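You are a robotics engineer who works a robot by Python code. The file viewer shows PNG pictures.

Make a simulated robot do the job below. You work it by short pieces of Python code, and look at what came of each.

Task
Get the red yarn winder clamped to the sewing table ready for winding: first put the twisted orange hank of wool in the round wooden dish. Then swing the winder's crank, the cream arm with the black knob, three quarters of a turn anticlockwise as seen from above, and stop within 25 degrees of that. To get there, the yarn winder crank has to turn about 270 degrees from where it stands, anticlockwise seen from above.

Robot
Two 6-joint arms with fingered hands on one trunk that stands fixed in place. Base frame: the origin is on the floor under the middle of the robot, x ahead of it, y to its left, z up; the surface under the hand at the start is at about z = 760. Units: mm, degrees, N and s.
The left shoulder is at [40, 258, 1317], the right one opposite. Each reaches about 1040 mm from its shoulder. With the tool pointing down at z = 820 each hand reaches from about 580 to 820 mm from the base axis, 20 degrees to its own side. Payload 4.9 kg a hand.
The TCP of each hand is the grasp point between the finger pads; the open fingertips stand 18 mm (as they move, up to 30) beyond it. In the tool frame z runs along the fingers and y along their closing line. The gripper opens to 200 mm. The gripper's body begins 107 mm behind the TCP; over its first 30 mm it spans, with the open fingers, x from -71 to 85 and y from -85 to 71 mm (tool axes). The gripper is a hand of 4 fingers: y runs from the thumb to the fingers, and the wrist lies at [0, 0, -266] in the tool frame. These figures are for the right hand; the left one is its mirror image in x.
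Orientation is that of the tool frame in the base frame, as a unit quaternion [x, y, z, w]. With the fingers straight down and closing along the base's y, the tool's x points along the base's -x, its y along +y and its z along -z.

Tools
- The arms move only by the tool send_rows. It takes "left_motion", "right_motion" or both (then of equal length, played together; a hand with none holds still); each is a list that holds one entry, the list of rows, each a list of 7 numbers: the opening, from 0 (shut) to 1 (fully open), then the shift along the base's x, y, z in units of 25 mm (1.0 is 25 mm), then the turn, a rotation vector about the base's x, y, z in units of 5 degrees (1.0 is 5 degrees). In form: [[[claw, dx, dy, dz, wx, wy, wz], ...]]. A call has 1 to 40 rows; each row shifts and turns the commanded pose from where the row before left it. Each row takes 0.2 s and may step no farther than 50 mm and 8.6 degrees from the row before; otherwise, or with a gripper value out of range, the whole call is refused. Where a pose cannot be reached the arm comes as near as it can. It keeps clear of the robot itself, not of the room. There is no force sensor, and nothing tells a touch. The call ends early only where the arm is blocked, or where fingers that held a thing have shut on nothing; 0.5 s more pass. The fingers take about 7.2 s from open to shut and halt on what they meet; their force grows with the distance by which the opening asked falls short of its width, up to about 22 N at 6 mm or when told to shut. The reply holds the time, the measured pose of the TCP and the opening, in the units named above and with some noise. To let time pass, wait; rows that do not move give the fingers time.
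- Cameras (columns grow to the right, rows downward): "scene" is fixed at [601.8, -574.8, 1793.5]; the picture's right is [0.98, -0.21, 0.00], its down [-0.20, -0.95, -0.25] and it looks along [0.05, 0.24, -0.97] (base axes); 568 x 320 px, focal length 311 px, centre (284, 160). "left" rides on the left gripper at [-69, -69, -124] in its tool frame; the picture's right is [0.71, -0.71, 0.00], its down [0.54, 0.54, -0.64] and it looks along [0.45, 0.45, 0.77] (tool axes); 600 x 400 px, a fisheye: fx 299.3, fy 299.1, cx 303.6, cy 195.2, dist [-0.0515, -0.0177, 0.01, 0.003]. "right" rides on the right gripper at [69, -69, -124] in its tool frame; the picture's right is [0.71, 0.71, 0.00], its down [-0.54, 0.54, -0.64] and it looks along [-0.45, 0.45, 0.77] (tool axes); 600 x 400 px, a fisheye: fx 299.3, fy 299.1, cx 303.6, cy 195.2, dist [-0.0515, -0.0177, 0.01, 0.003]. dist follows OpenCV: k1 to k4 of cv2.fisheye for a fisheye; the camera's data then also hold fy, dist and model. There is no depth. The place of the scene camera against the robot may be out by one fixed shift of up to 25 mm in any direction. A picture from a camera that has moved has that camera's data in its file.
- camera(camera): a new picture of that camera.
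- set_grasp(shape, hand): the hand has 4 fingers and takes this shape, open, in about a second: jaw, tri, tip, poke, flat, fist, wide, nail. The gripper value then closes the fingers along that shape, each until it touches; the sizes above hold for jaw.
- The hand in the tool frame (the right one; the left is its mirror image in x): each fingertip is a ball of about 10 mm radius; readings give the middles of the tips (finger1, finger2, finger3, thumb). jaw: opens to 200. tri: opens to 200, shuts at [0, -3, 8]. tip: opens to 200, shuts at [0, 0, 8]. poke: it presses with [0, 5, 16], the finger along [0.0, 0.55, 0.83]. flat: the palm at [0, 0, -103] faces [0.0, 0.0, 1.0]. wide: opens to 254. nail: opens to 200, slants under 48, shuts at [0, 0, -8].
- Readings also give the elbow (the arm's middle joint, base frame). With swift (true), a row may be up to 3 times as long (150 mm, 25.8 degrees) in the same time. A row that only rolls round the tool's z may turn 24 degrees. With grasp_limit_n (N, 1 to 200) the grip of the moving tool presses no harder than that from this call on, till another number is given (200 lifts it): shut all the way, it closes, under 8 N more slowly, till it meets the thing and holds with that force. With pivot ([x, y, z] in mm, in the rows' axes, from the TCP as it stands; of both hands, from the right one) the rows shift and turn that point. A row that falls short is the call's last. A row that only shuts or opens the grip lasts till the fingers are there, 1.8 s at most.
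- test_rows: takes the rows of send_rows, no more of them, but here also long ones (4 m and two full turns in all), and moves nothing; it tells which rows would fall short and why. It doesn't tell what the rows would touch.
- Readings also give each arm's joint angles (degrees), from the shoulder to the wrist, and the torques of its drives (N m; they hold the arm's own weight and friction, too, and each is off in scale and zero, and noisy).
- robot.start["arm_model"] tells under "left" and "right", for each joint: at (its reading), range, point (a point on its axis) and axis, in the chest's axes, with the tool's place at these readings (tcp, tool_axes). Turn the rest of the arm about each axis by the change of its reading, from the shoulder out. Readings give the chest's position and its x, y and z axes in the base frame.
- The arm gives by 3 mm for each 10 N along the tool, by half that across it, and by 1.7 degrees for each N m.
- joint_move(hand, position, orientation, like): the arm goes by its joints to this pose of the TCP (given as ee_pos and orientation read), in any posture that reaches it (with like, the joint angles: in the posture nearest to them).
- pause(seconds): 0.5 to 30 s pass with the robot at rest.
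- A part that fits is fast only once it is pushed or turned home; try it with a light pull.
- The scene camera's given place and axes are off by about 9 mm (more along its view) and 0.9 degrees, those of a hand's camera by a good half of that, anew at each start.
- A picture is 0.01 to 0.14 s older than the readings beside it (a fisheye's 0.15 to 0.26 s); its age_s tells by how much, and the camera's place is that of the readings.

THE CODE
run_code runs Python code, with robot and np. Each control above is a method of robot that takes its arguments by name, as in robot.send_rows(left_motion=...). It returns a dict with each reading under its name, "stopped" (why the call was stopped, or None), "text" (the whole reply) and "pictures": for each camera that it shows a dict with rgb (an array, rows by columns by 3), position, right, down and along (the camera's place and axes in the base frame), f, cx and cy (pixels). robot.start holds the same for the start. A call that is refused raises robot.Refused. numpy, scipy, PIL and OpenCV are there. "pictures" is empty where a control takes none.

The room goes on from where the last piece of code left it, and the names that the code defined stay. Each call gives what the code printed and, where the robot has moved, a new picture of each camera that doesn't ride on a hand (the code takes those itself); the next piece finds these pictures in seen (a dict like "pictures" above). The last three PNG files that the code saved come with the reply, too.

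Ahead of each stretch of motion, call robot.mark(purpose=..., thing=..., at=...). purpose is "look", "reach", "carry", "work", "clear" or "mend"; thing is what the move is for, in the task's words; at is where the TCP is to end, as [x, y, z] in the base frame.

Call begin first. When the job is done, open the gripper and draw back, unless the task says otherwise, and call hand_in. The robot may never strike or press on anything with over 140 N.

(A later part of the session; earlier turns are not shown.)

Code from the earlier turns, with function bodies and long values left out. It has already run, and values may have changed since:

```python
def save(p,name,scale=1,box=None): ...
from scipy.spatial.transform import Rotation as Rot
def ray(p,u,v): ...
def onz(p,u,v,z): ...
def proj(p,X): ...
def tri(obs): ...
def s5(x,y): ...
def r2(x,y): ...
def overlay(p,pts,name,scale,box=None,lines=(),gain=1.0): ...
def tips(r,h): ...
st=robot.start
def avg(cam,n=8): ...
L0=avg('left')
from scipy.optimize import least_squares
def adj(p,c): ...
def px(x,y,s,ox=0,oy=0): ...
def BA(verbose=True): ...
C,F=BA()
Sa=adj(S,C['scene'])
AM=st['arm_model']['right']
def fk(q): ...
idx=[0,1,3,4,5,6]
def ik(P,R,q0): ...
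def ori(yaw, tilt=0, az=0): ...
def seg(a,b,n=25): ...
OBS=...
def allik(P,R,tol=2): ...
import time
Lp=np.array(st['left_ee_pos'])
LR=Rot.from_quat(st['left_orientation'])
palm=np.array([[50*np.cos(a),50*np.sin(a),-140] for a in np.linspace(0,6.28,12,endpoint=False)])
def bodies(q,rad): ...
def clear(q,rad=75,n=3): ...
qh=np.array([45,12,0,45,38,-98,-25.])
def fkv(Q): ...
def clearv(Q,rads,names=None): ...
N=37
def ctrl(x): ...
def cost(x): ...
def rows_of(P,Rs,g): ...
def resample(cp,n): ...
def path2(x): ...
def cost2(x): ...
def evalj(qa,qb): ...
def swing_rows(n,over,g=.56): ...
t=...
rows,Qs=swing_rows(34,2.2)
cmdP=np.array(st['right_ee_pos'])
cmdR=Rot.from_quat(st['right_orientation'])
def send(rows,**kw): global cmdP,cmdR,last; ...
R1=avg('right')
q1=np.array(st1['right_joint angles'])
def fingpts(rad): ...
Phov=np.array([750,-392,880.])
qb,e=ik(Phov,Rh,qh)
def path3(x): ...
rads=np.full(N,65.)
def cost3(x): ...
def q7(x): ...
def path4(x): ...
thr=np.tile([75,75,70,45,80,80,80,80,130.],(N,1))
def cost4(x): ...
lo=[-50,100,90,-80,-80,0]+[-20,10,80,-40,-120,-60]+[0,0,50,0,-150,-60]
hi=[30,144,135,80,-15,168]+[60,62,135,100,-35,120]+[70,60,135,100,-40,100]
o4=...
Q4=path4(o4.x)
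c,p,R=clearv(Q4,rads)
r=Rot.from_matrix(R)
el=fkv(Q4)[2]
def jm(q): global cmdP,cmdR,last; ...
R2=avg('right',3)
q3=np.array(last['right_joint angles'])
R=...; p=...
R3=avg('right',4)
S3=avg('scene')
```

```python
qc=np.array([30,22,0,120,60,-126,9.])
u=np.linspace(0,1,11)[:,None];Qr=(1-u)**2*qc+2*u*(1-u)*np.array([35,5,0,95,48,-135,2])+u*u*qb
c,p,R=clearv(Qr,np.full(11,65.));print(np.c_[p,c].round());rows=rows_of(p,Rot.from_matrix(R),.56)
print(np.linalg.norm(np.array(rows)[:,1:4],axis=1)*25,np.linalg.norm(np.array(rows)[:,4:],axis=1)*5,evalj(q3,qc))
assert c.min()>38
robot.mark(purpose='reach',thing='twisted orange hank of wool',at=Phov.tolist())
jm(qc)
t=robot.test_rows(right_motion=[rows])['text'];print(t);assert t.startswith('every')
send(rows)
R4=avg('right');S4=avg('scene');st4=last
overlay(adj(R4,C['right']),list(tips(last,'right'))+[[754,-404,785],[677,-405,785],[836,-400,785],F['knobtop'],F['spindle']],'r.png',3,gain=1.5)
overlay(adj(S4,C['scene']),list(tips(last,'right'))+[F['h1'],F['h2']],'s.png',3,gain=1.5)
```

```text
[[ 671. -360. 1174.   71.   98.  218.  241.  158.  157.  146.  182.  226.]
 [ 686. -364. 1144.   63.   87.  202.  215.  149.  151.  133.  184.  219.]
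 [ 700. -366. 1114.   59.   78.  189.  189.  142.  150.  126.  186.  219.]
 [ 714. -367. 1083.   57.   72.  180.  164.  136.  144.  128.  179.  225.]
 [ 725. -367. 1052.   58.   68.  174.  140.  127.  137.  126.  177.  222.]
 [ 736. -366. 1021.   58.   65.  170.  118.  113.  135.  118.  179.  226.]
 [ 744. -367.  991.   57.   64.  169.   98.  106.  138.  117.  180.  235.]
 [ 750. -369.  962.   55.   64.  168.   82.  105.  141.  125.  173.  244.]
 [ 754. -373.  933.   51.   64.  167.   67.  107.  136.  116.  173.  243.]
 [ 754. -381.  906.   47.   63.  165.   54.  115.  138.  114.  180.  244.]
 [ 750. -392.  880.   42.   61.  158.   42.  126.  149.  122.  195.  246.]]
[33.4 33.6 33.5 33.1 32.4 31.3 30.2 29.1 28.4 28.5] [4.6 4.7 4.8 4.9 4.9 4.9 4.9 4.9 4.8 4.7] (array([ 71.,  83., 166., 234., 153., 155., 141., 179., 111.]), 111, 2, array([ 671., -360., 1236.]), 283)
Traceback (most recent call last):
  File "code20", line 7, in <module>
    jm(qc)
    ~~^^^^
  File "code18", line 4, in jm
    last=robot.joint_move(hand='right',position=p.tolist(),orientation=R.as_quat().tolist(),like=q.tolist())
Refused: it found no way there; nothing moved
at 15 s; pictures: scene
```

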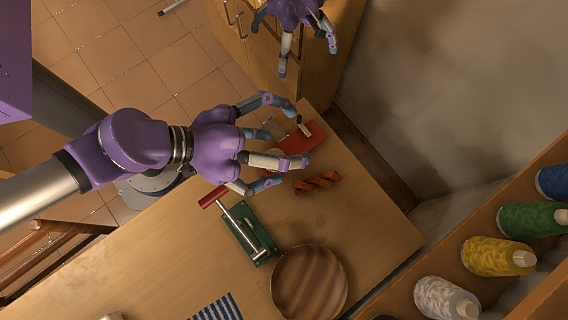

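```python
p,R,_,_=fk(qc)
print(robot.test_rows(right_motion=[rows_of([cmdP,p],[cmdR,R],.56)])['text'])
Sa3=adj(S3,C['scene'])
for z in (760,900,1050,1200,1300): print(onz(Sa3,*px(352,935,3),z))
overlay(Sa3,[],'s.png',8,(0,200,200,320),gain=1.3)
L3=avg('left');overlay(adj(L3,C['left']),[],'l.png',5,(380,0,600,260),gain=1.5)
overlay(adj(R3,C['right']),[],'r.png',3,gain=1.5)
Ra2=adj(R2,C['right'])
print('white cone top',tri([(Sa3,*px(1420,930,3)),(Ra2,*px(52,482,2))]),'blue',tri([(Sa3,*px(1620,545,3)),(Ra2,*px(352,322,2))]))
```

```text
right hand would fall short: row 1 (row 1: joint 2 at its end (1 is at the shoulder); short by 25.0 mm and 4.0 degrees; another posture of the arm reaches the last pose)
right fingertips at the last pose, as now bent (base frame): [[650.0, -316.0, 1131.0], [711.0, -315.0, 1199.0], [705.0, -406.0, 1206.0], [643.0, -408.0, 1137.0]]
[  77.6 -652.4  760. ]
[ 149.4 -639.9  900. ]
[ 226.4 -626.5 1050. ]
[ 303.4 -613.1 1200. ]
[ 354.7 -604.1 1300. ]
white cone top (array([ 827.1, -700.4, 1340.3]), [1.6, 1.6]) blue (array([1086.3, -559.7, 1223.8]), [1.1, 1.1])
at 15 s; pictures: scene, s.png, l.png, r.png
```

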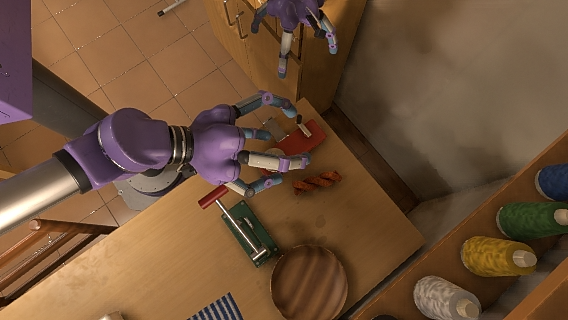

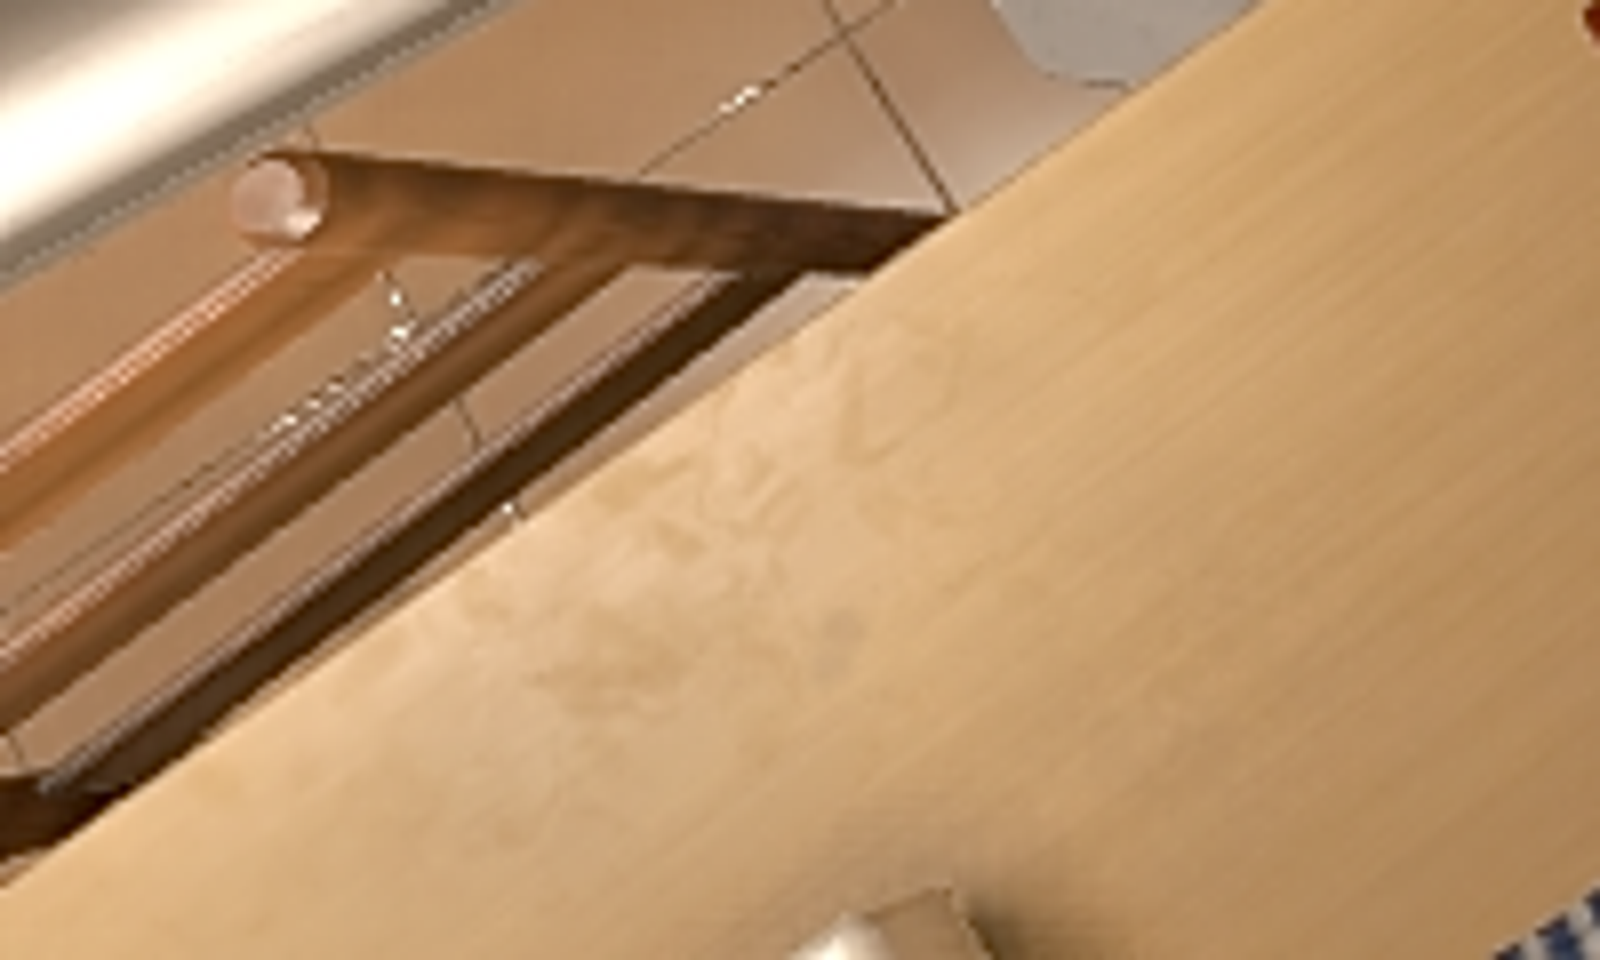

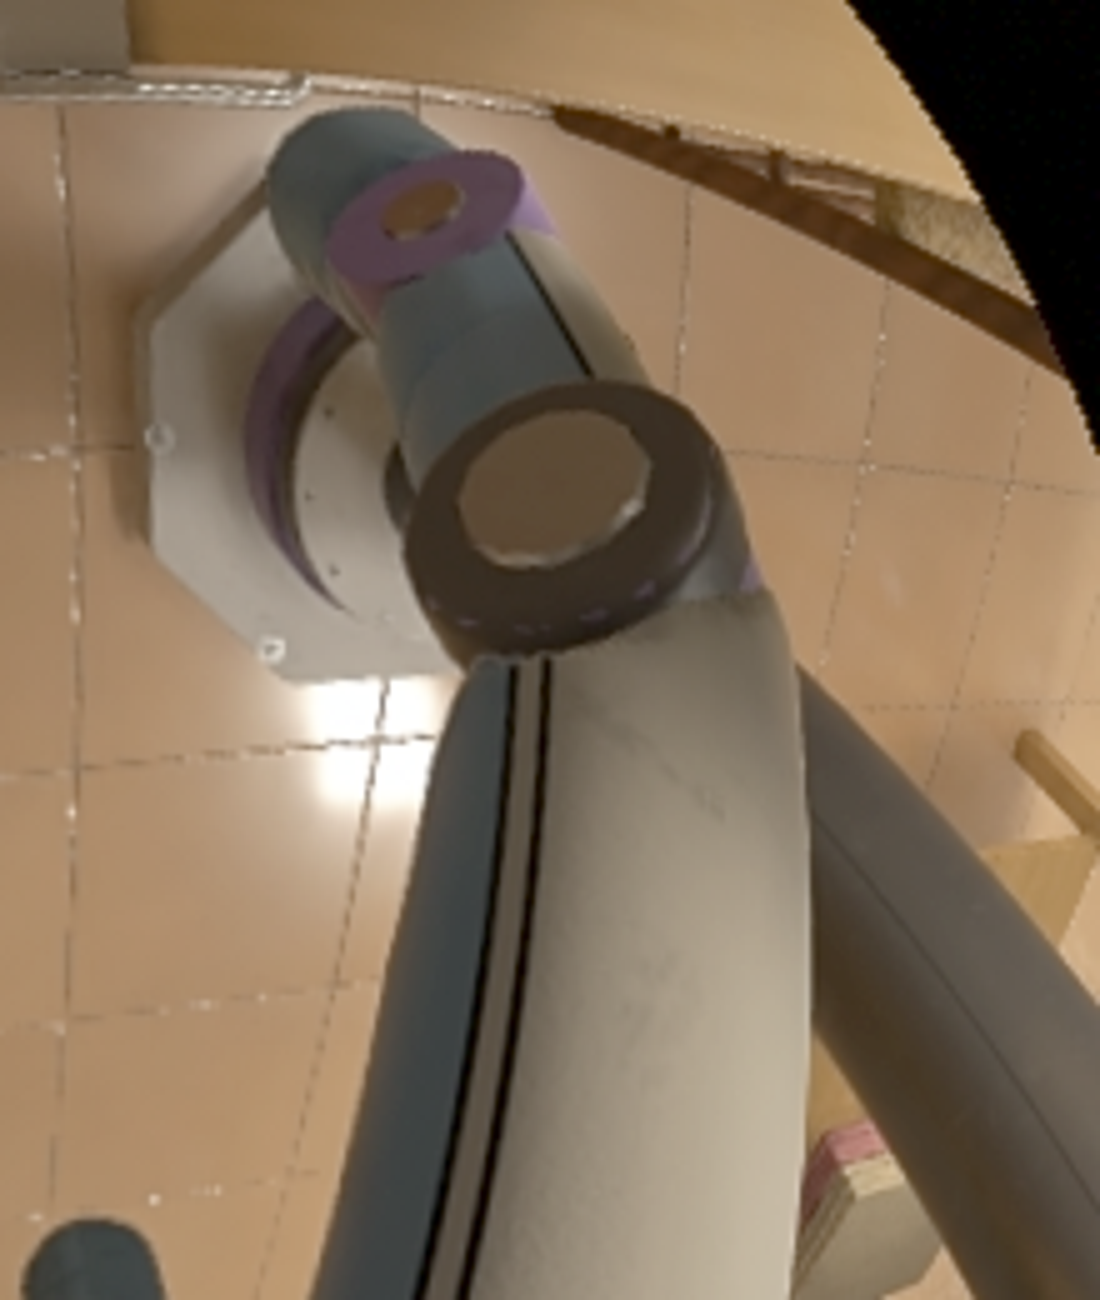

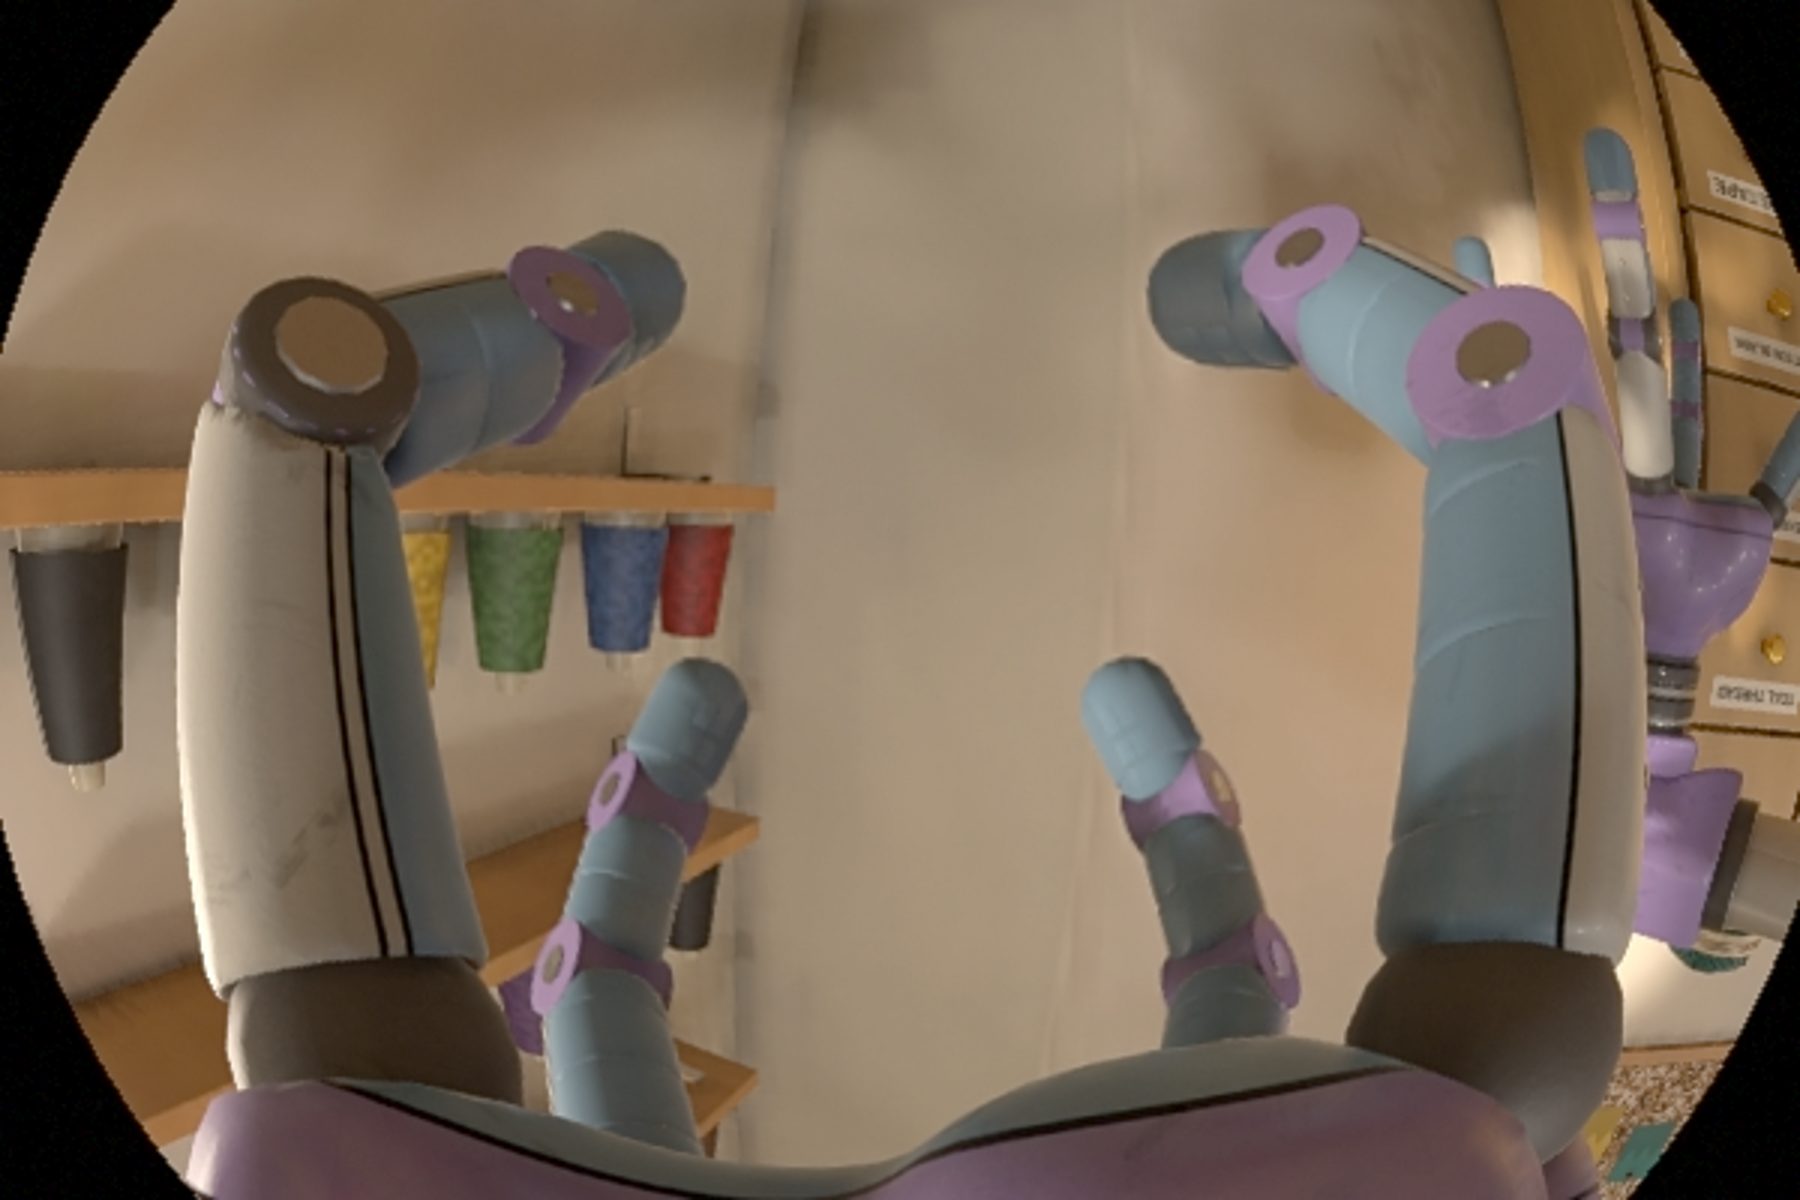

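```python
cand=[]
for a in (36,42,48,54,60,70):
  for b in (30,22):
    for e in (126,118,110,100,90):
        for w4 in (55,70):
            qq=np.array([a,b,0,e,w4,-132,9.]);c,dev,sink,mx,ln=evalj(q3,qq)
            p=fk(qq)[0]
            if c.min()>70 and dev<185: cand.append((round(ln+np.linalg.norm(p-Phov)),qq,p.round(),c[[0,1,8]],dev,fkv(np.linspace(q3,qq,30))[2][:,3,2].min().round()))
cand.sort(key=lambda x:x[0])
for c in cand: print(*c)
```

```text
622 [  36.   30.    0.  126.   70. -132.    9.] [ 643. -375. 1269.] [ 92. 111. 122.] 101 1074.0
626 [  36.   30.    0.  118.   70. -132.    9.] [ 667. -405. 1223.] [ 78. 107.  92.] 119 1074.0
629 [  36.   22.    0.  126.   55. -132.    9.] [ 651. -385. 1275.] [ 85. 111. 113.] 104 1056.0
634 [  36.   30.    0.  126.   55. -132.    9.] [ 639. -438. 1292.] [ 92. 111.  96.] 69 1074.0
649 [  36.   22.    0.  126.   70. -132.    9.] [ 650. -319. 1259.] [ 85. 111. 131.] 87 1056.0
690 [  42.   30.    0.  118.   70. -132.    9.] [ 673. -405. 1289.] [ 85. 111.  79.] 119 1098.0
704 [  42.   30.    0.  126.   70. -132.    9.] [ 645. -375. 1333.] [ 92. 111. 111.] 101 1098.0
711 [  42.   22.    0.  118.   70. -132.    9.] [ 684. -341. 1278.] [74. 99. 94.] 126 1081.0
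715 [  42.   22.    0.  126.   55. -132.    9.] [ 652. -385. 1339.] [ 81. 111. 100.] 103 1081.0
723 [  42.   22.    0.  126.   70. -132.    9.] [ 653. -319. 1323.] [ 81. 111. 123.] 99 1081.0
727 [  42.   30.    0.  126.   55. -132.    9.] [ 638. -438. 1355.] [ 92. 111.  88.] 78 1098.0
806 [  48.   30.    0.  126.   70. -132.    9.] [ 640. -375. 1396.] [ 81. 111. 104.] 101 1124.0
833 [  48.   30.    0.  126.   55. -132.    9.] [ 631. -438. 1417.] [ 81. 111.  90.] 82 1124.0
916 [  54.   30.    0.  126.   70. -132.    9.] [ 628. -375. 1458.] [ 79. 111. 104.] 101 1148.0
947 [  54.   30.    0.  126.   55. -132.    9.] [ 617. -438. 1478.] [ 79. 111.  92.] 85 1148.0
1000 [  60.   22.    0.  118.   70. -132.    9.] [ 665. -341. 1478.] [71. 97. 77.] 138 1151.0
1030 [  60.   30.    0.  126.   70. -132.    9.] [ 610. -375. 1519.] [ 87. 111. 106.] 102 1170.0
1040 [  60.   22.    0.  126.   70. -132.    9.] [ 621. -319. 1513.] [ 71.  97. 111.] 112 1151.0
1047 [  60.   22.    0.  126.   55. -132.    9.] [ 615. -385. 1527.] [ 71.  97. 101.] 104 1151.0
1063 [  60.   30.    0.  126.   55. -132.    9.] [ 597. -438. 1538.] [ 87. 111.  95.] 88 1170.0
1183 [  70.   30.    0.  118.   70. -132.    9.] [ 612. -405. 1590.] [103. 111.  74.] 122 1202.0
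1192 [  70.   22.    0.  118.   70. -132.    9.] [ 627. -341. 1584.] [ 98. 111.  81.] 139 1183.0
1226 [  70.   30.    0.  126.   70. -132.    9.] [ 566. -375. 1615.] [103. 111. 110.] 105 1202.0
1233 [  70.   22.    0.  126.   70. -132.    9.] [ 578. -319. 1610.] [ 98. 111. 114.] 115 1183.0
1244 [  70.   22.    0.  126.   55. -132.    9.] [ 570. -385. 1624.] [ 98. 111. 105.] 108 1183.0
1259 [  70.   30.    0.  126.   55. -132.    9.] [ 550. -438. 1631.] [103. 111. 102.] 94 1202.0
at 15 s; pictures: none, as the robot has not moved
```

```python
done=False
for a in (36,42,48,54,60):
    qq=np.array([a,30,0,126,68,-132,9.])
    robot.mark(purpose='mend',thing='twisted orange hank of wool',at=fk(qq)[0].round().tolist())
    try:
        t=time.time();jm(qq);done=True;break
    except robot.Refused as ex: print(a,ex,time.time()-t)
print(done)
```

```text
36 it found no way there; nothing moved 0.1685953140258789
42 it found no way there; nothing moved 0.1600508689880371
48 it found no way there; nothing moved 0.16028094291687012
54 it found no way there; nothing moved 0.17744040489196777
60 it found no way there; nothing moved 0.21082854270935059
False
at 15 s; pictures: scene
```

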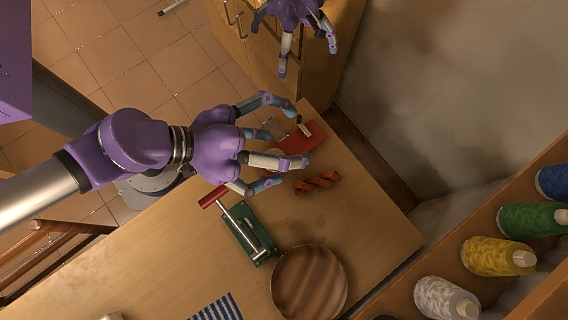

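```python
La=adj(L0,C['left']);Ra3=adj(R3,C['right']);Ra1=adj(R1,C['right'])
print('floor corner',onz(La,*px(835,100,3),0),onz(L0,*px(835,100,3),0),onz(La,*px(625,142,3),0),onz(La,*px(905,400,3),0))
print('scene floor',onz(Sa,*px(835,340,3),0),onz(Sa,*px(645,105,3),0))
print('corner',tri([(Sa,*px(805,765,12,235,0)),(La,*px(728,308,3)),(Ra1,*px(1652,338,3))]))
print('corner',tri([(Sa,*px(805,765,12,235,0)),(La,*px(728,308,3)),(Ra1,*px(1652,338,3)),(Ra2,*px(1100,92,2))]))
print('knob',tri([(La,*px(770,503,3)),(Ra1,*px(1777,430,3)),(Ra2,*px(1157,168,2))]))
for y in (800,900): print(onz(Ra3,*px(1700,940,3),1300+y-800))
```

```text
floor corner [810.9  53.8   0. ] [820.9  47.6   0. ] [1076.8  166.2    0. ] [601.6 468.7   0. ]
scene floor [744.5 191.9   0. ] [453.4 824.1   0. ]
corner (array([813.6,  58.9, 733.4]), [2.9, 3.2, 1.0])
corner (array([813.5,  58.2, 736.1]), [2.3, 3.5, 3.0, 3.6])
knob (array([764.2, 126.1, 806.7]), [0.5, 0.7, 1.1])
[ 614.7 -154.7 1300. ]
[ 745.8   87.4 1400. ]
at 15 s; pictures: none, as the robot has not moved
```

```python
AL=st['arm_model']['left'];ql0=np.array(AL['at'])
def fkL(q):
    global AM
    a=AM;AM=AL
    try: return fk(q)
    finally: AM=a
cl=dict(L0);Ri=LR.inv()
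camL=(Ri.apply(L0['position']-Lp),Ri.apply(L0['right']),Ri.apply(L0['down']),Ri.apply(L0['along']))
def camof(p,R):
    c=dict(L0);c['position']=p+R.apply(camL[0]);c['right'],c['down'],c['along']=[R.apply(v) for v in camL[1:]];return c
def lbody(q):
    p,R,pts,ax=fkL(q)
    Bs=[(p+R.apply(fingpts(110)),12),(p+R.apply(palm),38),(p+R.apply([[-69,-69,-130]]),22),(seg(pts[3],pts[5],7),52)]
    return np.concatenate([b for b,r in Bs]),np.concatenate([[r]*len(b) for b,r in Bs])
fut=list(np.linspace(q3,qc,8))+list(Qr[::2])
for a,z in ((114,900),(114,840),(160,840),(384,920)):
    fut.append(ik(np.array([764+56*np.cos(np.radians(a)),-243+56*np.sin(np.radians(a)),z]),ori(60,10,0),qh)[0])
RB=[(B,r) for q in fut for B,r in bodies(q,65).values()]
RP=np.concatenate([b for b,r in RB]);RR=np.concatenate([[r]*len(b) for b,r in RB])
from scipy.spatial.distance import cdist
e1=np.array([.91,.415]);e2=np.array([-.415,.91])
def cabd(B,r):
    d=B[:,:2]-[813,58];a=-(d@e1);b=-(d@e2)
    return (np.hypot(np.maximum(a,0),np.maximum(b,0))+np.minimum(np.maximum(a,b),0)-r).min()
tg=np.array([60,-650,1200.])
def costL(x):
    q=q7(x);p,R,pts,ax=fkL(q);B,r=lbody(q)
    uv=proj(camof(p,R),tg)
    return np.r_[(q-ql0)/40,np.maximum(np.abs(uv-[295,125])-[65,65],0)/5,max(90-(cdist(B,RP)-r[:,None]-RR).min(),0)/5,max(60-cabd(B,r),0)/5]
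rg=np.array(AL['range'])[idx]
oL=least_squares(costL,[85,-20,40,36,-100,160],bounds=(rg[:,0]+4,rg[:,1]-6))
ql1=q7(oL.x);print(ql1,oL.fun)
for q in np.linspace(ql0,ql1,9):
    p,R,pts,ax=fkL(q);B,r=lbody(q);print(q,p.round(),R.apply([0,0,10]),pts[5].round(),round(cabd(B,r)),round((cdist(B,RP)-r[:,None]-RR).min()),proj(camof(p,R),tg))
```

```text
Traceback (most recent call last):
  File "code25", line 31, in <module>
    oL=least_squares(costL,[85,-20,40,36,-100,160],bounds=(rg[:,0]+4,rg[:,1]-6))
ValueError: Initial guess is outside of provided bounds
at 15 s; pictures: none, as the robot has not moved
```

```python
best=[]
for x0 in ([85,-18,40,36,-100,160],[100,-18,30,-20,-110,160],[100,-18,30,80,-110,160],[80,-18,60,0,-140,150],[80,-18,60,70,-140,150]):
    oL=least_squares(costL,x0,bounds=(rg[:,0]+3,rg[:,1]-6));best.append((oL.cost,oL.x));print(oL.cost,oL.x)
ql1=q7(min(best,key=lambda a:a[0])[1])
for q in np.linspace(ql0,ql1,9):
    p,R,pts,ax=fkL(q);B,r=lbody(q);print(q,p.round(),R.apply([0,0,10]),pts[5].round(),round(cabd(B,r)),round((cdist(B,RP)-r[:,None]-RR).min()),proj(camof(p,R),tg))
```

```text
3.229956501684468 [  36.9  -17.1    7.   111.1 -105.8  163.8]
3.5703830302617723 [  44.6   -1.3    5.   118.6 -116.8  166. ]
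3.252317618446209 [  36.2  -17.2    7.8  111.5 -105.6  163. ]
2.394703979455858 [ 107.9  -20.     5.   112.5 -108.2  157.7]
3.3315974137140154 [  34.1  -17.4   10.2  112.5 -105.2  160.9]
[  88.8  -23.5    0.     2.3   35.8 -111.4  120.6] [ 748.  -49. 1052.] [ -0.   0. -10.] [ 748.  -50. 1317.] 4 -39 [998.4  21.3]
[  91.2  -23.1    0.     2.6   45.3 -111.   125.3] [ 745.  -87. 1087.] [-0.2 -1.6 -9.9] [ 750.  -44. 1349.] 38 -59 [796.9  65.9]
[  93.6  -22.6    0.     3.    54.9 -110.6  129.9] [ 741. -123. 1129.] [-0.3 -3.2 -9.5] [ 750.  -39. 1381.] 63 -54 [693.3  93. ]
[  96.   -22.2    0.     3.3   64.5 -110.2  134.5] [ 735. -157. 1178.] [-0.5 -4.6 -8.8] [ 749.  -33. 1414.] 60 -8 [630.5 112.2]
[  98.3  -21.7    0.     3.6   74.1 -109.8  139.1] [ 727. -187. 1234.] [-0.7 -6.  -8. ] [ 746.  -28. 1446.] 57 15 [579.5 129.1]
[ 100.7  -21.3    0.     4.    83.7 -109.4  143.8] [ 715. -212. 1294.] [-1.  -7.1 -6.9] [ 742.  -23. 1478.] 56 7 [528.8 145.6]
[ 103.1  -20.9    0.     4.3   93.3 -109.   148.4] [ 700. -233. 1358.] [-1.3 -8.1 -5.7] [ 736.  -17. 1510.] 56 35 [475.  161.8]
[ 105.5  -20.4    0.     4.7  102.9 -108.6  153. ] [ 682. -246. 1426.] [-1.8 -8.8 -4.3] [ 729.  -12. 1541.] 57 81 [418.5 176.8]
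[ 107.9  -20.     0.     5.   112.5 -108.2  157.7] [ 661. -253. 1495.] [-2.2 -9.3 -2.9] [ 720.   -6. 1573.] 61 90 [360.3 190.2]
at 15 s; pictures: none, as the robot has not moved
```

```python
rng=np.random.default_rng(0);cand=[]
for i in range(1500):
    qq=np.array([rng.uniform(10,50),rng.uniform(15,31),0,rng.uniform(100,141),rng.uniform(20,110),rng.uniform(-140,-30),rng.uniform(-60,140)]).round()
    c,dev,sink,mx,ln=evalj(q3,qq)
    if c.min()>65 and dev<180 and sink<40:
        p,R,pts,_=fk(qq)
        if pts[3,0]>170: cand.append((round(ln+np.linalg.norm(p-Phov)),qq,p.round(),c[[0,1,8]],dev))
cand.sort(key=lambda x:x[0]);print(len(cand))
for c in cand[:60]: print(*c)
```

```text
551
457 [ 17.  20.   0. 133.  31. -99.  70.] [ 649. -356. 1212.] [ 81.  95. 172.] 37
481 [  20.   18.    0.  130.   27. -101.   23.] [ 661. -377. 1219.] [ 68.  85. 155.] 60
504 [  23.   31.    0.  126.   50. -113.  -57.] [ 656. -404. 1189.] [ 73. 101. 141.] 80
513 [  23.   26.    0.  134.   48. -112.  115.] [ 635. -348. 1238.] [ 80. 108. 168.] 47
516 [  23.   24.    0.  126.   41. -100.   85.] [ 683. -361. 1214.] [ 93. 111. 143.] 70
537 [ 24.  22.   0. 122.  30. -95. -60.] [ 705. -397. 1219.] [ 84. 111. 122.] 85
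538 [  26.   30.    0.  122.   51. -114.   67.] [ 672. -413. 1189.] [ 82. 111. 109.] 93
539 [ 20.  26.   0. 129.  26. -79. -20.] [ 687. -364. 1285.] [ 92. 104. 172.] 41
540 [  22.   26.    0.  127.   28. -117.   60.] [ 630. -472. 1209.] [ 71.  97. 106.] 49
545 [ 17.  23.   0. 141.  21. -99.   7.] [ 604. -384. 1294.] [ 82.  91. 193.] 19
546 [  21.   31.    0.  138.   48. -100.   99.] [ 626. -317. 1274.] [ 80. 107. 186.] 22
547 [  26.   25.    0.  126.   35. -102.  -43.] [ 682. -398. 1254.] [ 87. 111. 136.] 69
547 [  23.   22.    0.  123.   25. -113.  127.] [ 655. -462. 1189.] [ 78. 102. 106.] 71
552 [  27.   27.    0.  136.   61. -135.  -53.] [ 597. -369. 1239.] [ 68.  88. 175.] 67
553 [  26.   26.    0.  132.   62. -120.  -34.] [ 631. -320. 1222.] [ 75. 103. 170.] 54
557 [ 19.  15.   0. 138.  37. -96.  48.] [ 635. -285. 1267.] [ 84.  96. 191.] 11
562 [ 25.  28.   0. 121.  28. -91.  -2.] [ 708. -435. 1250.] [ 79. 111. 102.] 60
565 [  23.   25.    0.  132.   33. -131.  -12.] [ 589. -469. 1225.] [ 67.  88. 128.] 54
568 [  29.   31.    0.  123.   57. -130.  -22.] [ 643. -442. 1202.] [ 73. 101. 113.] 79
569 [  27.   31.    0.  124.   60. -140.   40.] [ 615. -459. 1177.] [79. 86. 99.] 77
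570 [ 20.  22.   0. 125.  41. -72.  -3.] [ 709. -284. 1254.] [ 73.  92. 170.] 37
572 [  28.   27.    0.  121.   37. -107.   55.] [ 690. -436. 1232.] [ 75. 107.  95.] 75
572 [  28.   29.    0.  133.   61. -116.  -54.] [ 634. -325. 1261.] [ 87. 111. 177.] 52
573 [  26.   19.    0.  124.   53. -109.   57.] [ 683. -306. 1194.] [ 80. 103. 141.] 70
575 [  24.   15.    0.  138.   42. -110.   15.] [ 626. -301. 1276.] [ 85.  94. 183.] 26
575 [  21.   29.    0.  140.   31. -103.   60.] [ 610. -381. 1311.] [ 97. 106. 178.] 26
576 [  27.   16.    0.  140.   48. -130.   95.] [ 593. -337. 1270.] [ 78. 103. 174.] 44
580 [  27.   29.    0.  138.   69. -129.   13.] [ 594. -318. 1247.] [ 95. 102. 175.] 47
583 [  29.   22.    0.  118.   43. -118.  126.] [ 687. -417. 1180.] [67. 95. 98.] 119
583 [  28.   22.    0.  135.   45. -115.   11.] [ 633. -346. 1289.] [ 99. 107. 163.] 55
592 [ 26.  30.   0. 126.  47. -86.  14.] [ 697. -330. 1287.] [ 90. 111. 148.] 60
595 [  26.   15.    0.  137.   31. -107.  122.] [ 631. -344. 1309.] [ 99. 111. 175.] 43
596 [  31.   28.    0.  120.   63. -112.  -29.] [ 690. -347. 1217.] [ 73. 104. 124.] 97
596 [  24.   22.    0.  116.   23. -113.  129.] [ 669. -492. 1151.] [72. 94. 66.] 105
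597 [  23.   19.    0.  139.   20. -118.  137.] [ 581. -433. 1292.] [101. 110. 158.] 44
599 [  21.   27.    0.  140.   23. -108.   -1.] [ 594. -420. 1314.] [ 96. 103. 175.] 30
601 [  32.   17.    0.  134.   46. -138.   86.] [ 605. -390. 1276.] [101. 111. 140.] 80
601 [ 22.  31.   0. 118.  25. -57.   1.] [ 745. -387. 1298.] [ 84. 111. 121.] 54
602 [ 27.  30.   0. 121.  26. -89. 133.] [ 708. -449. 1288.] [ 79. 111.  87.] 47
603 [ 26.  29.   0. 121.  30. -78.  17.] [ 726. -397. 1295.] [ 79. 111. 111.] 64
603 [  31.   26.    0.  124.   40. -106.  118.] [ 689. -402. 1282.] [ 80. 109. 116.] 79
606 [  30.   31.    0.  132.   48. -110.  113.] [ 647. -376. 1311.] [103. 111. 153.] 62
606 [ 25.  31.   0. 127.  45. -80. 100.] [ 695. -323. 1303.] [ 95. 111. 164.] 51
608 [  29.   27.    0.  133.   78. -131.  -10.] [ 607. -293. 1224.] [ 82. 101. 168.] 56
608 [ 27.  29.   0. 129.  29. -95. 100.] [ 671. -412. 1323.] [ 95. 111. 139.] 43
608 [  33.   17.    0.  124.   46. -136.  -54.] [ 646. -406. 1226.] [ 80. 106. 112.] 106
610 [  27.   31.    0.  116.   35. -112.  -12.] [ 679. -507. 1194.] [ 71. 107.  68.] 77
611 [ 22.  21.   0. 129.  49. -82.  70.] [ 681. -252. 1269.] [ 92. 110. 179.] 24
613 [  32.   16.    0.  127.   29. -128.   21.] [ 632. -438. 1266.] [ 86. 111.  95.] 70
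617 [ 26.  23.   0. 129.  57. -96.  94.] [ 670. -262. 1264.] [ 89. 111. 172.] 37
618 [ 27.  24.   0. 125.  45. -86. 108.] [ 706. -309. 1287.] [ 83. 111. 158.] 62
618 [  31.   25.    0.  133.   41. -134.   73.] [ 599. -445. 1291.] [100. 111. 121.] 56
621 [  32.   27.    0.  124.   35. -120.   54.] [ 653. -470. 1279.] [ 81. 110.  82.] 49
621 [  32.   20.    0.  130.   32. -119.   45.] [ 640. -418. 1306.] [ 93. 111. 112.] 62
625 [ 22.  28.   0. 127.  57. -74. 102.] [ 683. -246. 1278.] [ 90. 111. 181.] 24
626 [  32.   17.    0.  121.   30. -128.  -30.] [ 652. -454. 1227.] [ 73. 100.  82.] 88
627 [ 23.  20.   0. 139.  39. -95.  35.] [ 631. -291. 1319.] [ 94. 103. 190.] 17
630 [  33.   20.    0.  119.   53. -114.  -42.] [ 704. -342. 1226.] [ 68.  94. 118.] 108
638 [  34.   30.    0.  116.   82. -121.  107.] [ 674. -322. 1198.] [ 71. 101. 119.] 104
638 [ 29.  21.   0. 123.  30. -85. -39.] [ 719. -361. 1311.] [ 78. 106. 139.] 75
at 15 s; pictures: none, as the robot has not moved
```

```python
done=False;msgs=[]
for c in [c for c in cand if c[1][0]>=22 and -45<c[1][6]<100][:40]:
    qq=c[1]
    robot.mark(purpose='mend',thing='twisted orange hank of wool',at=fk(qq)[0].round().tolist())
    try:
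        jm(qq);done=True;break
    except robot.Refused as ex: msgs.append(str(ex))
print(done,len(msgs),set(msgs))
```

```text
False 40 {'it found no way there; nothing moved'}
at 15 s; pictures: scene
```

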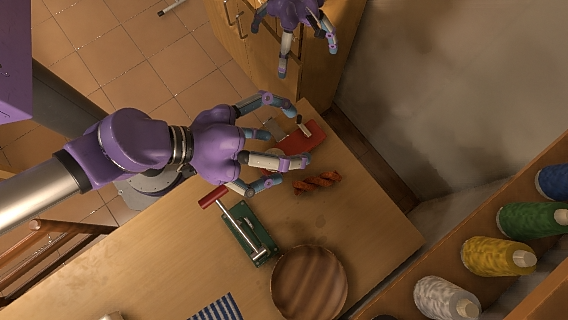

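```python
RBn=list(bodies(q3,65).values());RPn=np.concatenate([b for b,r in RBn]);RRn=np.concatenate([[r]*len(b) for b,r in RBn])
def pathL(x,n=9):
    u=np.linspace(0,1,n)[:,None];return (1-u)**2*ql0+2*u*(1-u)*q7(x[6:])+u*u*q7(x[:6])
def costL(x):
    Qp=pathL(x);q=Qp[-1];p,R,pts,ax=fkL(q);B,r=lbody(q)
    uv=proj(camof(p,R),tg)
    o=[np.diff(Qp,axis=0).ravel()/15,np.maximum(np.abs(uv-[295,125])-[50,45],0)/5,[max(90-(cdist(B,RP)-r[:,None]-RR).min(),0)/5]]
    for i,q in enumerate(Qp[1:]):
        B,r=lbody(q);o.append([max(70-(cdist(B,RPn)-r[:,None]-RRn).min(),0)/5,max(min(60,25+i*20)-cabd(B,r),0)/5])
    return np.concatenate(o)
lo=rg[:,0]+3;hi=rg[:,1]-8;lo[2]=35;lo[0]=70
oL=least_squares(costL,[100,-19,36,110,-108,158,92,-19,36,60,-112,135],bounds=(np.r_[lo,lo],np.r_[hi,hi]),max_nfev=40)
QL=pathL(oL.x,17)
for q in QL:
    p,R,pts,ax=fkL(q);B,r=lbody(q);print(q.round(),p.round(),R.apply([0,0,10]).round(),pts[5].round(),round(cabd(B,r)),round((cdist(B,RPn)-r[:,None]-RRn).min()),round((cdist(B,RP)-r[:,None]-RR).min()),proj(camof(p,R),tg).round())
rowsL=rows_of([fkL(q)[0] for q in QL],[fkL(q)[1] for q in QL],1.0)
print(np.linalg.norm(np.array(rowsL)[:,1:4],axis=1)*25,np.linalg.norm(np.array(rowsL)[:,4:],axis=1)*5)
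print(robot.test_rows(left_motion=[rowsL])['text'])
```

```text
[  89.  -23.    0.    2.   36. -111.  121.] [ 748.  -49. 1052.] [ -0.   0. -10.] [ 748.  -50. 1317.] 4 197 -39 [998.  21.]
[  90.  -23.    0.    6.   41. -112.  123.] [ 762.  -73. 1096.] [  0.  -1. -10.] [ 750.  -44. 1360.] 22 183 -44 [868.  51.]
[  91.  -23.    0.   10.   47. -112.  126.] [ 771.  -96. 1141.] [  1.  -2. -10.] [ 750.  -39. 1400.] 40 150 -38 [783.  73.]
[  92.  -22.    0.   13.   52. -112.  128.] [ 776. -117. 1185.] [ 1. -3. -9.] [ 747.  -33. 1435.] 55 119 -38 [725.  88.]
[  93.  -22.    0.   17.   57. -113.  131.] [ 776. -137. 1227.] [ 1. -4. -9.] [ 742.  -28. 1467.] 59 99 13 [683. 100.]
[  94.  -22.    0.   20.   63. -113.  133.] [ 772. -155. 1267.] [ 1. -5. -9.] [ 736.  -22. 1495.] 59 92 26 [650. 109.]
[  94.  -21.    0.   22.   68. -113.  136.] [ 764. -171. 1305.] [ 1. -6. -8.] [ 730.  -17. 1518.] 60 100 46 [622. 117.]
[  94.  -21.    0.   25.   74. -114.  139.] [ 754. -185. 1340.] [ 1. -7. -7.] [ 723.  -11. 1538.] 61 121 75 [597. 125.]
[  95.  -21.    0.   27.   79. -114.  141.] [ 741. -198. 1372.] [ 1. -7. -7.] [ 717.   -7. 1555.] 63 122 77 [572. 131.]
[  95.  -21.    0.   29.   85. -114.  144.] [ 726. -209. 1401.] [ 1. -8. -6.] [ 712.   -2. 1567.] 66 124 85 [546. 137.]
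[  95.  -20.    0.   30.   90. -115.  146.] [ 711. -218. 1427.] [ 0. -8. -6.] [ 708.    2. 1576.] 67 127 96 [520. 143.]
[  94.  -20.    0.   32.   95. -115.  149.] [ 694. -225. 1450.] [-0. -9. -5.] [ 705.    5. 1582.] 68 128 98 [493. 148.]
[  94.  -20.    0.   33.  101. -115.  151.] [ 678. -230. 1469.] [-1. -9. -4.] [ 703.    8. 1585.] 69 136 106 [465. 154.]
[  93.  -20.    0.   34.  106. -116.  154.] [ 661. -234. 1486.] [-2. -9. -4.] [ 703.   10. 1584.] 68 136 114 [436. 158.]
[  93.  -20.    0.   34.  112. -116.  157.] [ 646. -236. 1501.] [-2. -9. -3.] [ 704.   11. 1580.] 66 132 108 [407. 163.]
[  92.  -20.    0.   35.  117. -116.  159.] [ 632. -236. 1513.] [-3. -9. -2.] [ 707.   12. 1572.] 64 132 102 [376. 167.]
[  91.  -20.    0.   35.  123. -117.  162.] [ 620. -234. 1522.] [-3. -9. -1.] [ 711.   13. 1562.] 60 128 100 [345. 170.]
[52.7 50.9 48.8 46.6 44.2 41.8 39.3 36.7 34.2 31.6 29.  26.4 23.8 21.1
 18.3 15.5] [7.2 6.8 6.5 6.1 5.9 5.6 5.5 5.3 5.3 5.3 5.3 5.4 5.6 5.8 6.  6.2]
every row is in reach
left fingertips at the last pose, as now bent (base frame): [[720.0, -280.0, 1527.0], [628.0, -228.0, 1413.0], [514.0, -203.0, 1516.0], [606.0, -255.0, 1630.0]]
at 15 s; pictures: scene
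```

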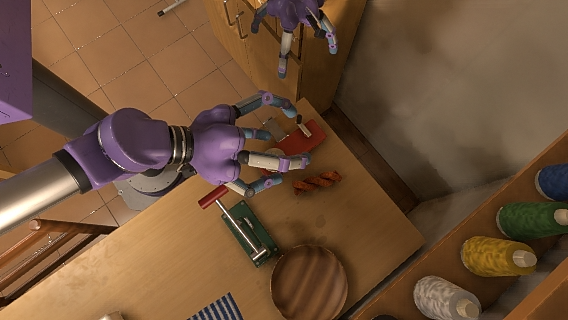

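```python
from scipy.spatial.transform import Slerp
def ease(n):
    v=np.minimum(1,np.minimum(np.arange(n)+.6,np.arange(n)[::-1]+.6)/3);return np.r_[0,np.cumsum(v)]/v.sum()
u=ease(19)[:,None];x=oL.x
QL=(1-u)**2*ql0+2*u*(1-u)*q7(x[6:])+u*u*q7(x[:6])
W=np.array([fkL(q)[0]+fkL(q)[1].apply([0,0,-266]) for q in QL])
RL=Slerp([0,1],Rot.concatenate([fkL(QL[0])[1],fkL(QL[-1])[1]]))(np.clip(u[:,0],0,1))
PL=W+RL.apply([0,0,266])
for p,R in zip(PL,RL):
    B=np.r_[p+R.apply(fingpts(110)),p+R.apply([[-69,-69,-130]])];print(p.round(),round(cabd(B,12)),round((cdist(B,RPn)-15-RRn).min()))
mc=min((cdist(p+R.apply(fingpts(110)),RPn)-15-RRn).min() for p,R in zip(PL,RL))
rowsL=rows_of(PL,RL,1.0)
t=robot.test_rows(left_motion=[rowsL])['text'];print(t)
assert t.startswith('every') and mc>55
robot.mark(purpose='look',thing='room for the right elbow; clears the space over the crank',at=PL[-1].round().tolist())
rl=robot.send_rows(left_motion=[rowsL]);print(rl['text'])
L1=avg('left');La1=adj(L1,C['left'])
sw=fkv(np.linspace(q3,qc,20))[2][:,3]
overlay(La1,[[78,-652,760]],'l.png',3,lines=[sw],gain=1.4)
```

```text
[ 748.  -49. 1052.] 4 204
[ 746.  -53. 1060.] 8 200
[ 743.  -61. 1084.] 17 187
[ 735.  -75. 1120.] 33 164
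[ 724.  -91. 1161.] 51 135
[ 712. -106. 1201.] 70 104
[ 698. -121. 1238.] 90 79
[ 685. -135. 1273.] 111 74
[ 671. -148. 1307.] 131 89
[ 658. -161. 1338.] 151 102
[ 647. -173. 1368.] 165 117
[ 637. -185. 1395.] 177 138
[ 628. -195. 1421.] 189 154
[ 622. -204. 1444.] 199 144
[ 618. -213. 1465.] 208 137
[ 615. -220. 1484.] 216 133
[ 615. -226. 1501.] 221 132
[ 617. -231. 1513.] 216 127
[ 619. -233. 1520.] 213 125
[ 620. -234. 1522.] 212 125
every row is in reach
left fingertips at the last pose, as now bent (base frame): [[720.0, -280.0, 1527.0], [628.0, -228.0, 1413.0], [514.0, -202.0, 1515.0], [606.0, -254.0, 1630.0]]
time_s: 18.8
left_ee_pos: [622.6, -233.9, 1521.6]
left_orientation: [0.172, 0.746, -0.633, -0.111]
left_grip_width: 199.9
left_shape: jaw
left_fingertips: [[-109.0, 0.8, 7.9], [-0.8, 110.2, 8.3], [110.2, -0.5, 7.2], [-0.3, -109.9, 7.7]]
left_joint angles: [109.4, -19.0, 0.0, 1.2, 127.9, -118.0, 145.7]
left_joint torques: [32.42, 4.29, -0.36, 11.07, 1.76, 1.44, -0.21]
left_elbow: [359.6, 136.2, 1463.7]
right_ee_pos: [636.2, -388.6, 1211.6]
right_orientation: [0.305, 0.83, 0.157, 0.441]
right_grip_width: 111.3
right_shape: jaw
right_fingertips: [[64.6, 0.0, 8.2], [0.2, 65.7, 7.9], [-64.6, 0.4, 8.1], [-0.4, -66.2, 8.5]]
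right_joint angles: [-7.2, 125.3, 0.0, 127.4, 57.2, -35.2, 43.6]
right_joint torques: [14.17, 16.57, -0.33, -5.83, -1.0, -0.27, 0.07]
right_elbow: [98.9, -563.5, 1528.5]
left joints allow a turn about the tool's z of: [330.0, -10.0]
chest position: [0.0, -0.7, 1316.2]
chest axes: [[1.0, 0.0, 0.0001], [0.0, 1.0, 0.0], [-0.0001, 0.0, 1.0]]
at 19 s; pictures: scene, l.png
```

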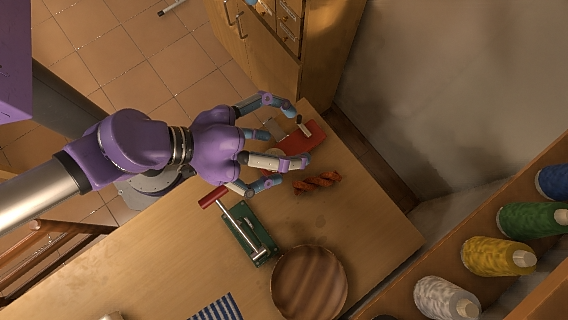

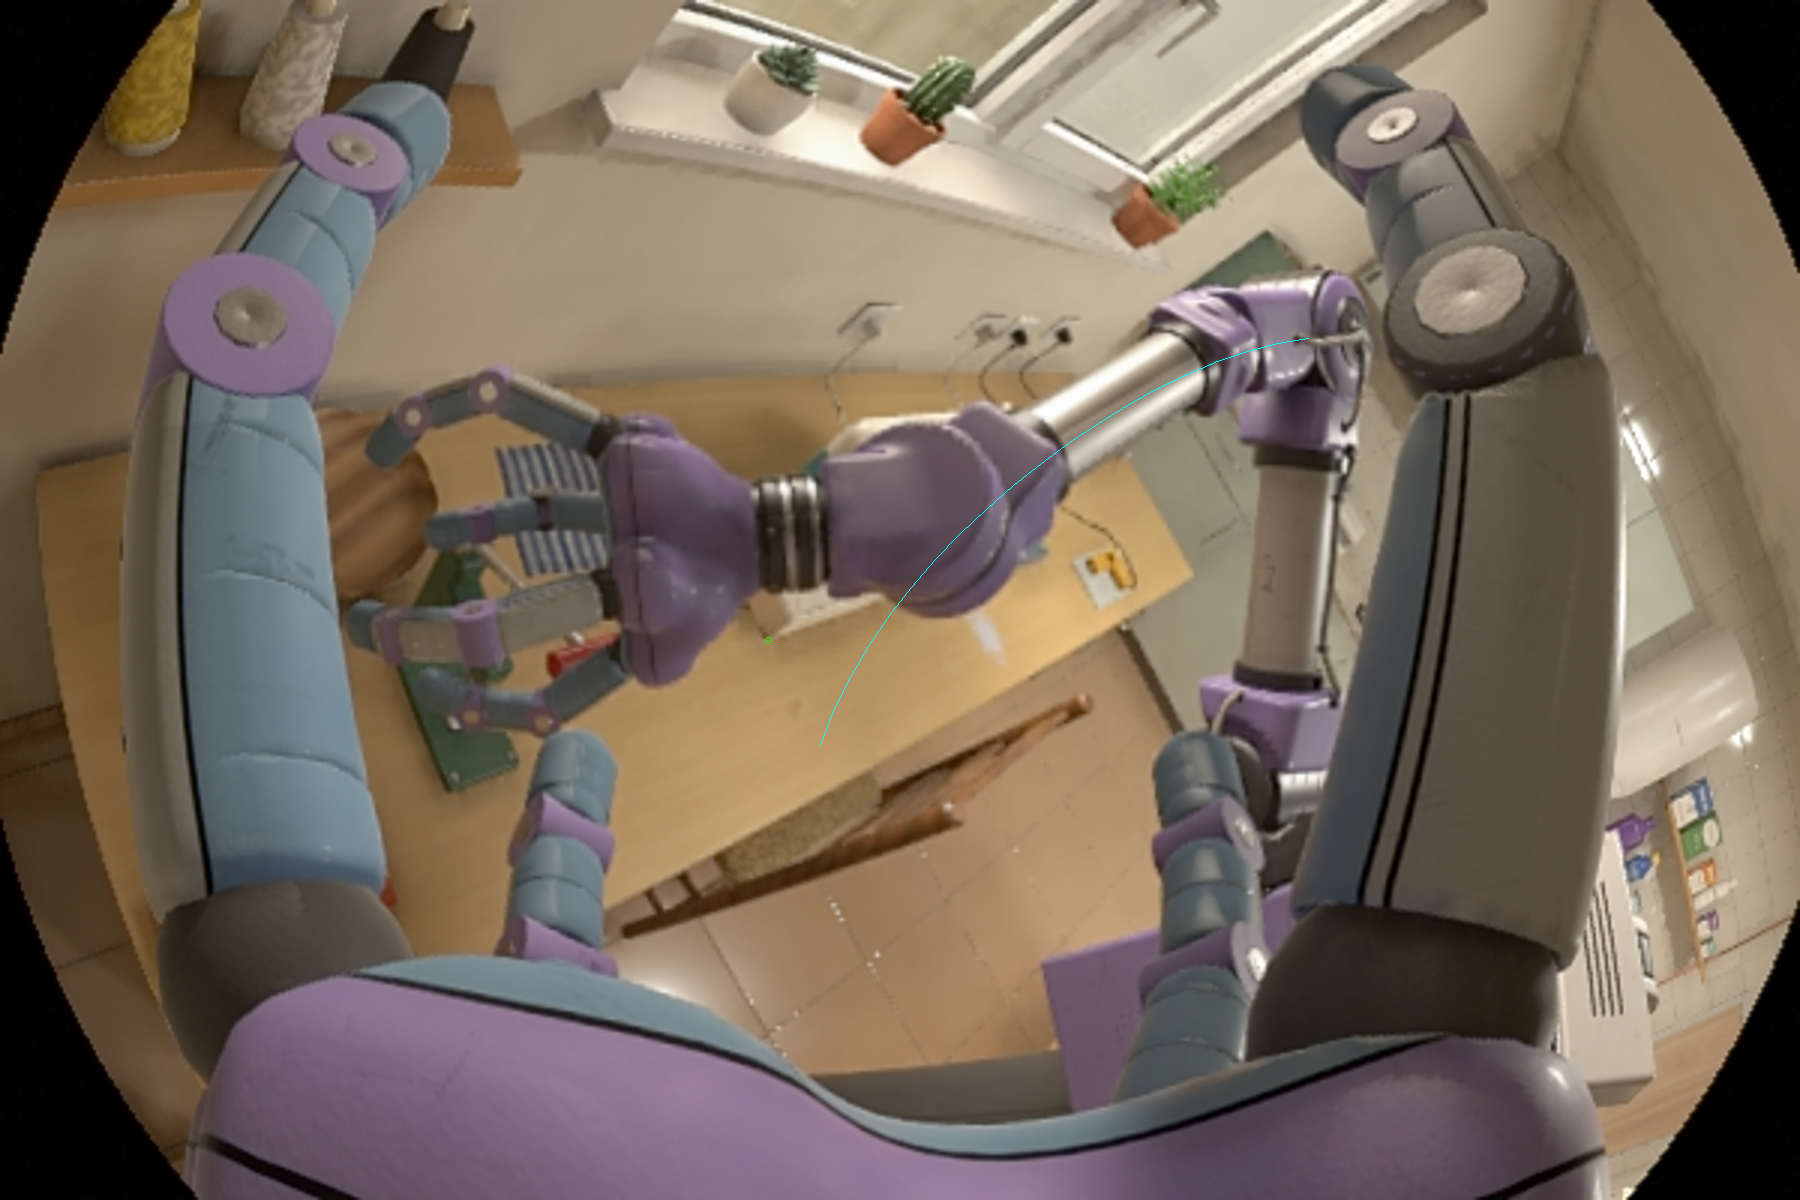

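```python
for z in (950,1000,1050,1100,1150): print(z,onz(La1,*px(870,420,3),z),onz(La1,*px(950,415,3),z))
print('chair',tri([(Sa,*px(105,675,3)),(La1,*px(952,813,3))]),'bed',tri([(Sa3,*px(352,935,3)),(La1,*px(780,632,3))]),'h2',tri([(Sa,*px(462,122,10,180,175)),(La1,*px(555,664,3))]))
print('shelf end',onz(La1,*px(518,185,3),1185),'sill',onz(La1,*px(608,147,3),1100))
overlay(La1,[],'l.png',9,(230,90,420,230),gain=1.2)
qL=np.array(rl['left_joint angles']);p,R,pts,ax=fkL(qL)
OBS['Lfing']=(p+R.apply(fingpts(110)),13);OBS['Lpalm']=(p+R.apply(palm),38);OBS['Lcam']=(p+R.apply([[-69,-69,-130]]),22);OBS['Larm']=(np.r_[seg(pts[3],pts[5],8),[p+R.apply([0,0,-200])]],55)
try: robot.joint_move(hand='right',position=[2500,-400,1200],orientation=[0,1,0,0])
except robot.Refused as ex: print(ex)
```

```text
950 [   5.4 -912.1  950. ] [-174.  -992.6  950. ]
1000 [  58.8 -855.4 1000. ] [-107.2 -929.8 1000. ]
1050 [ 112.2 -798.6 1050. ] [ -40.3 -867.1 1050. ]
1100 [ 165.6 -741.9 1100. ] [  26.5 -804.3 1100. ]
1150 [ 219.  -685.2 1150. ] [  93.4 -741.5 1150. ]
chair (array([ -39.5, -374.9,  913.4]), [3.2, 3.2]) bed (array([  91.2, -647.2,  796.7]), [5.0, 5.0]) h2 (array([ 504.9, -416.2, 1077.9]), [1.2, 1.2])
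shelf end [ 610.7 -773.9 1185. ] sill [  494.9 -1028.7  1100. ]
it found no way there; nothing moved
at 19 s; pictures: scene, l.png
```

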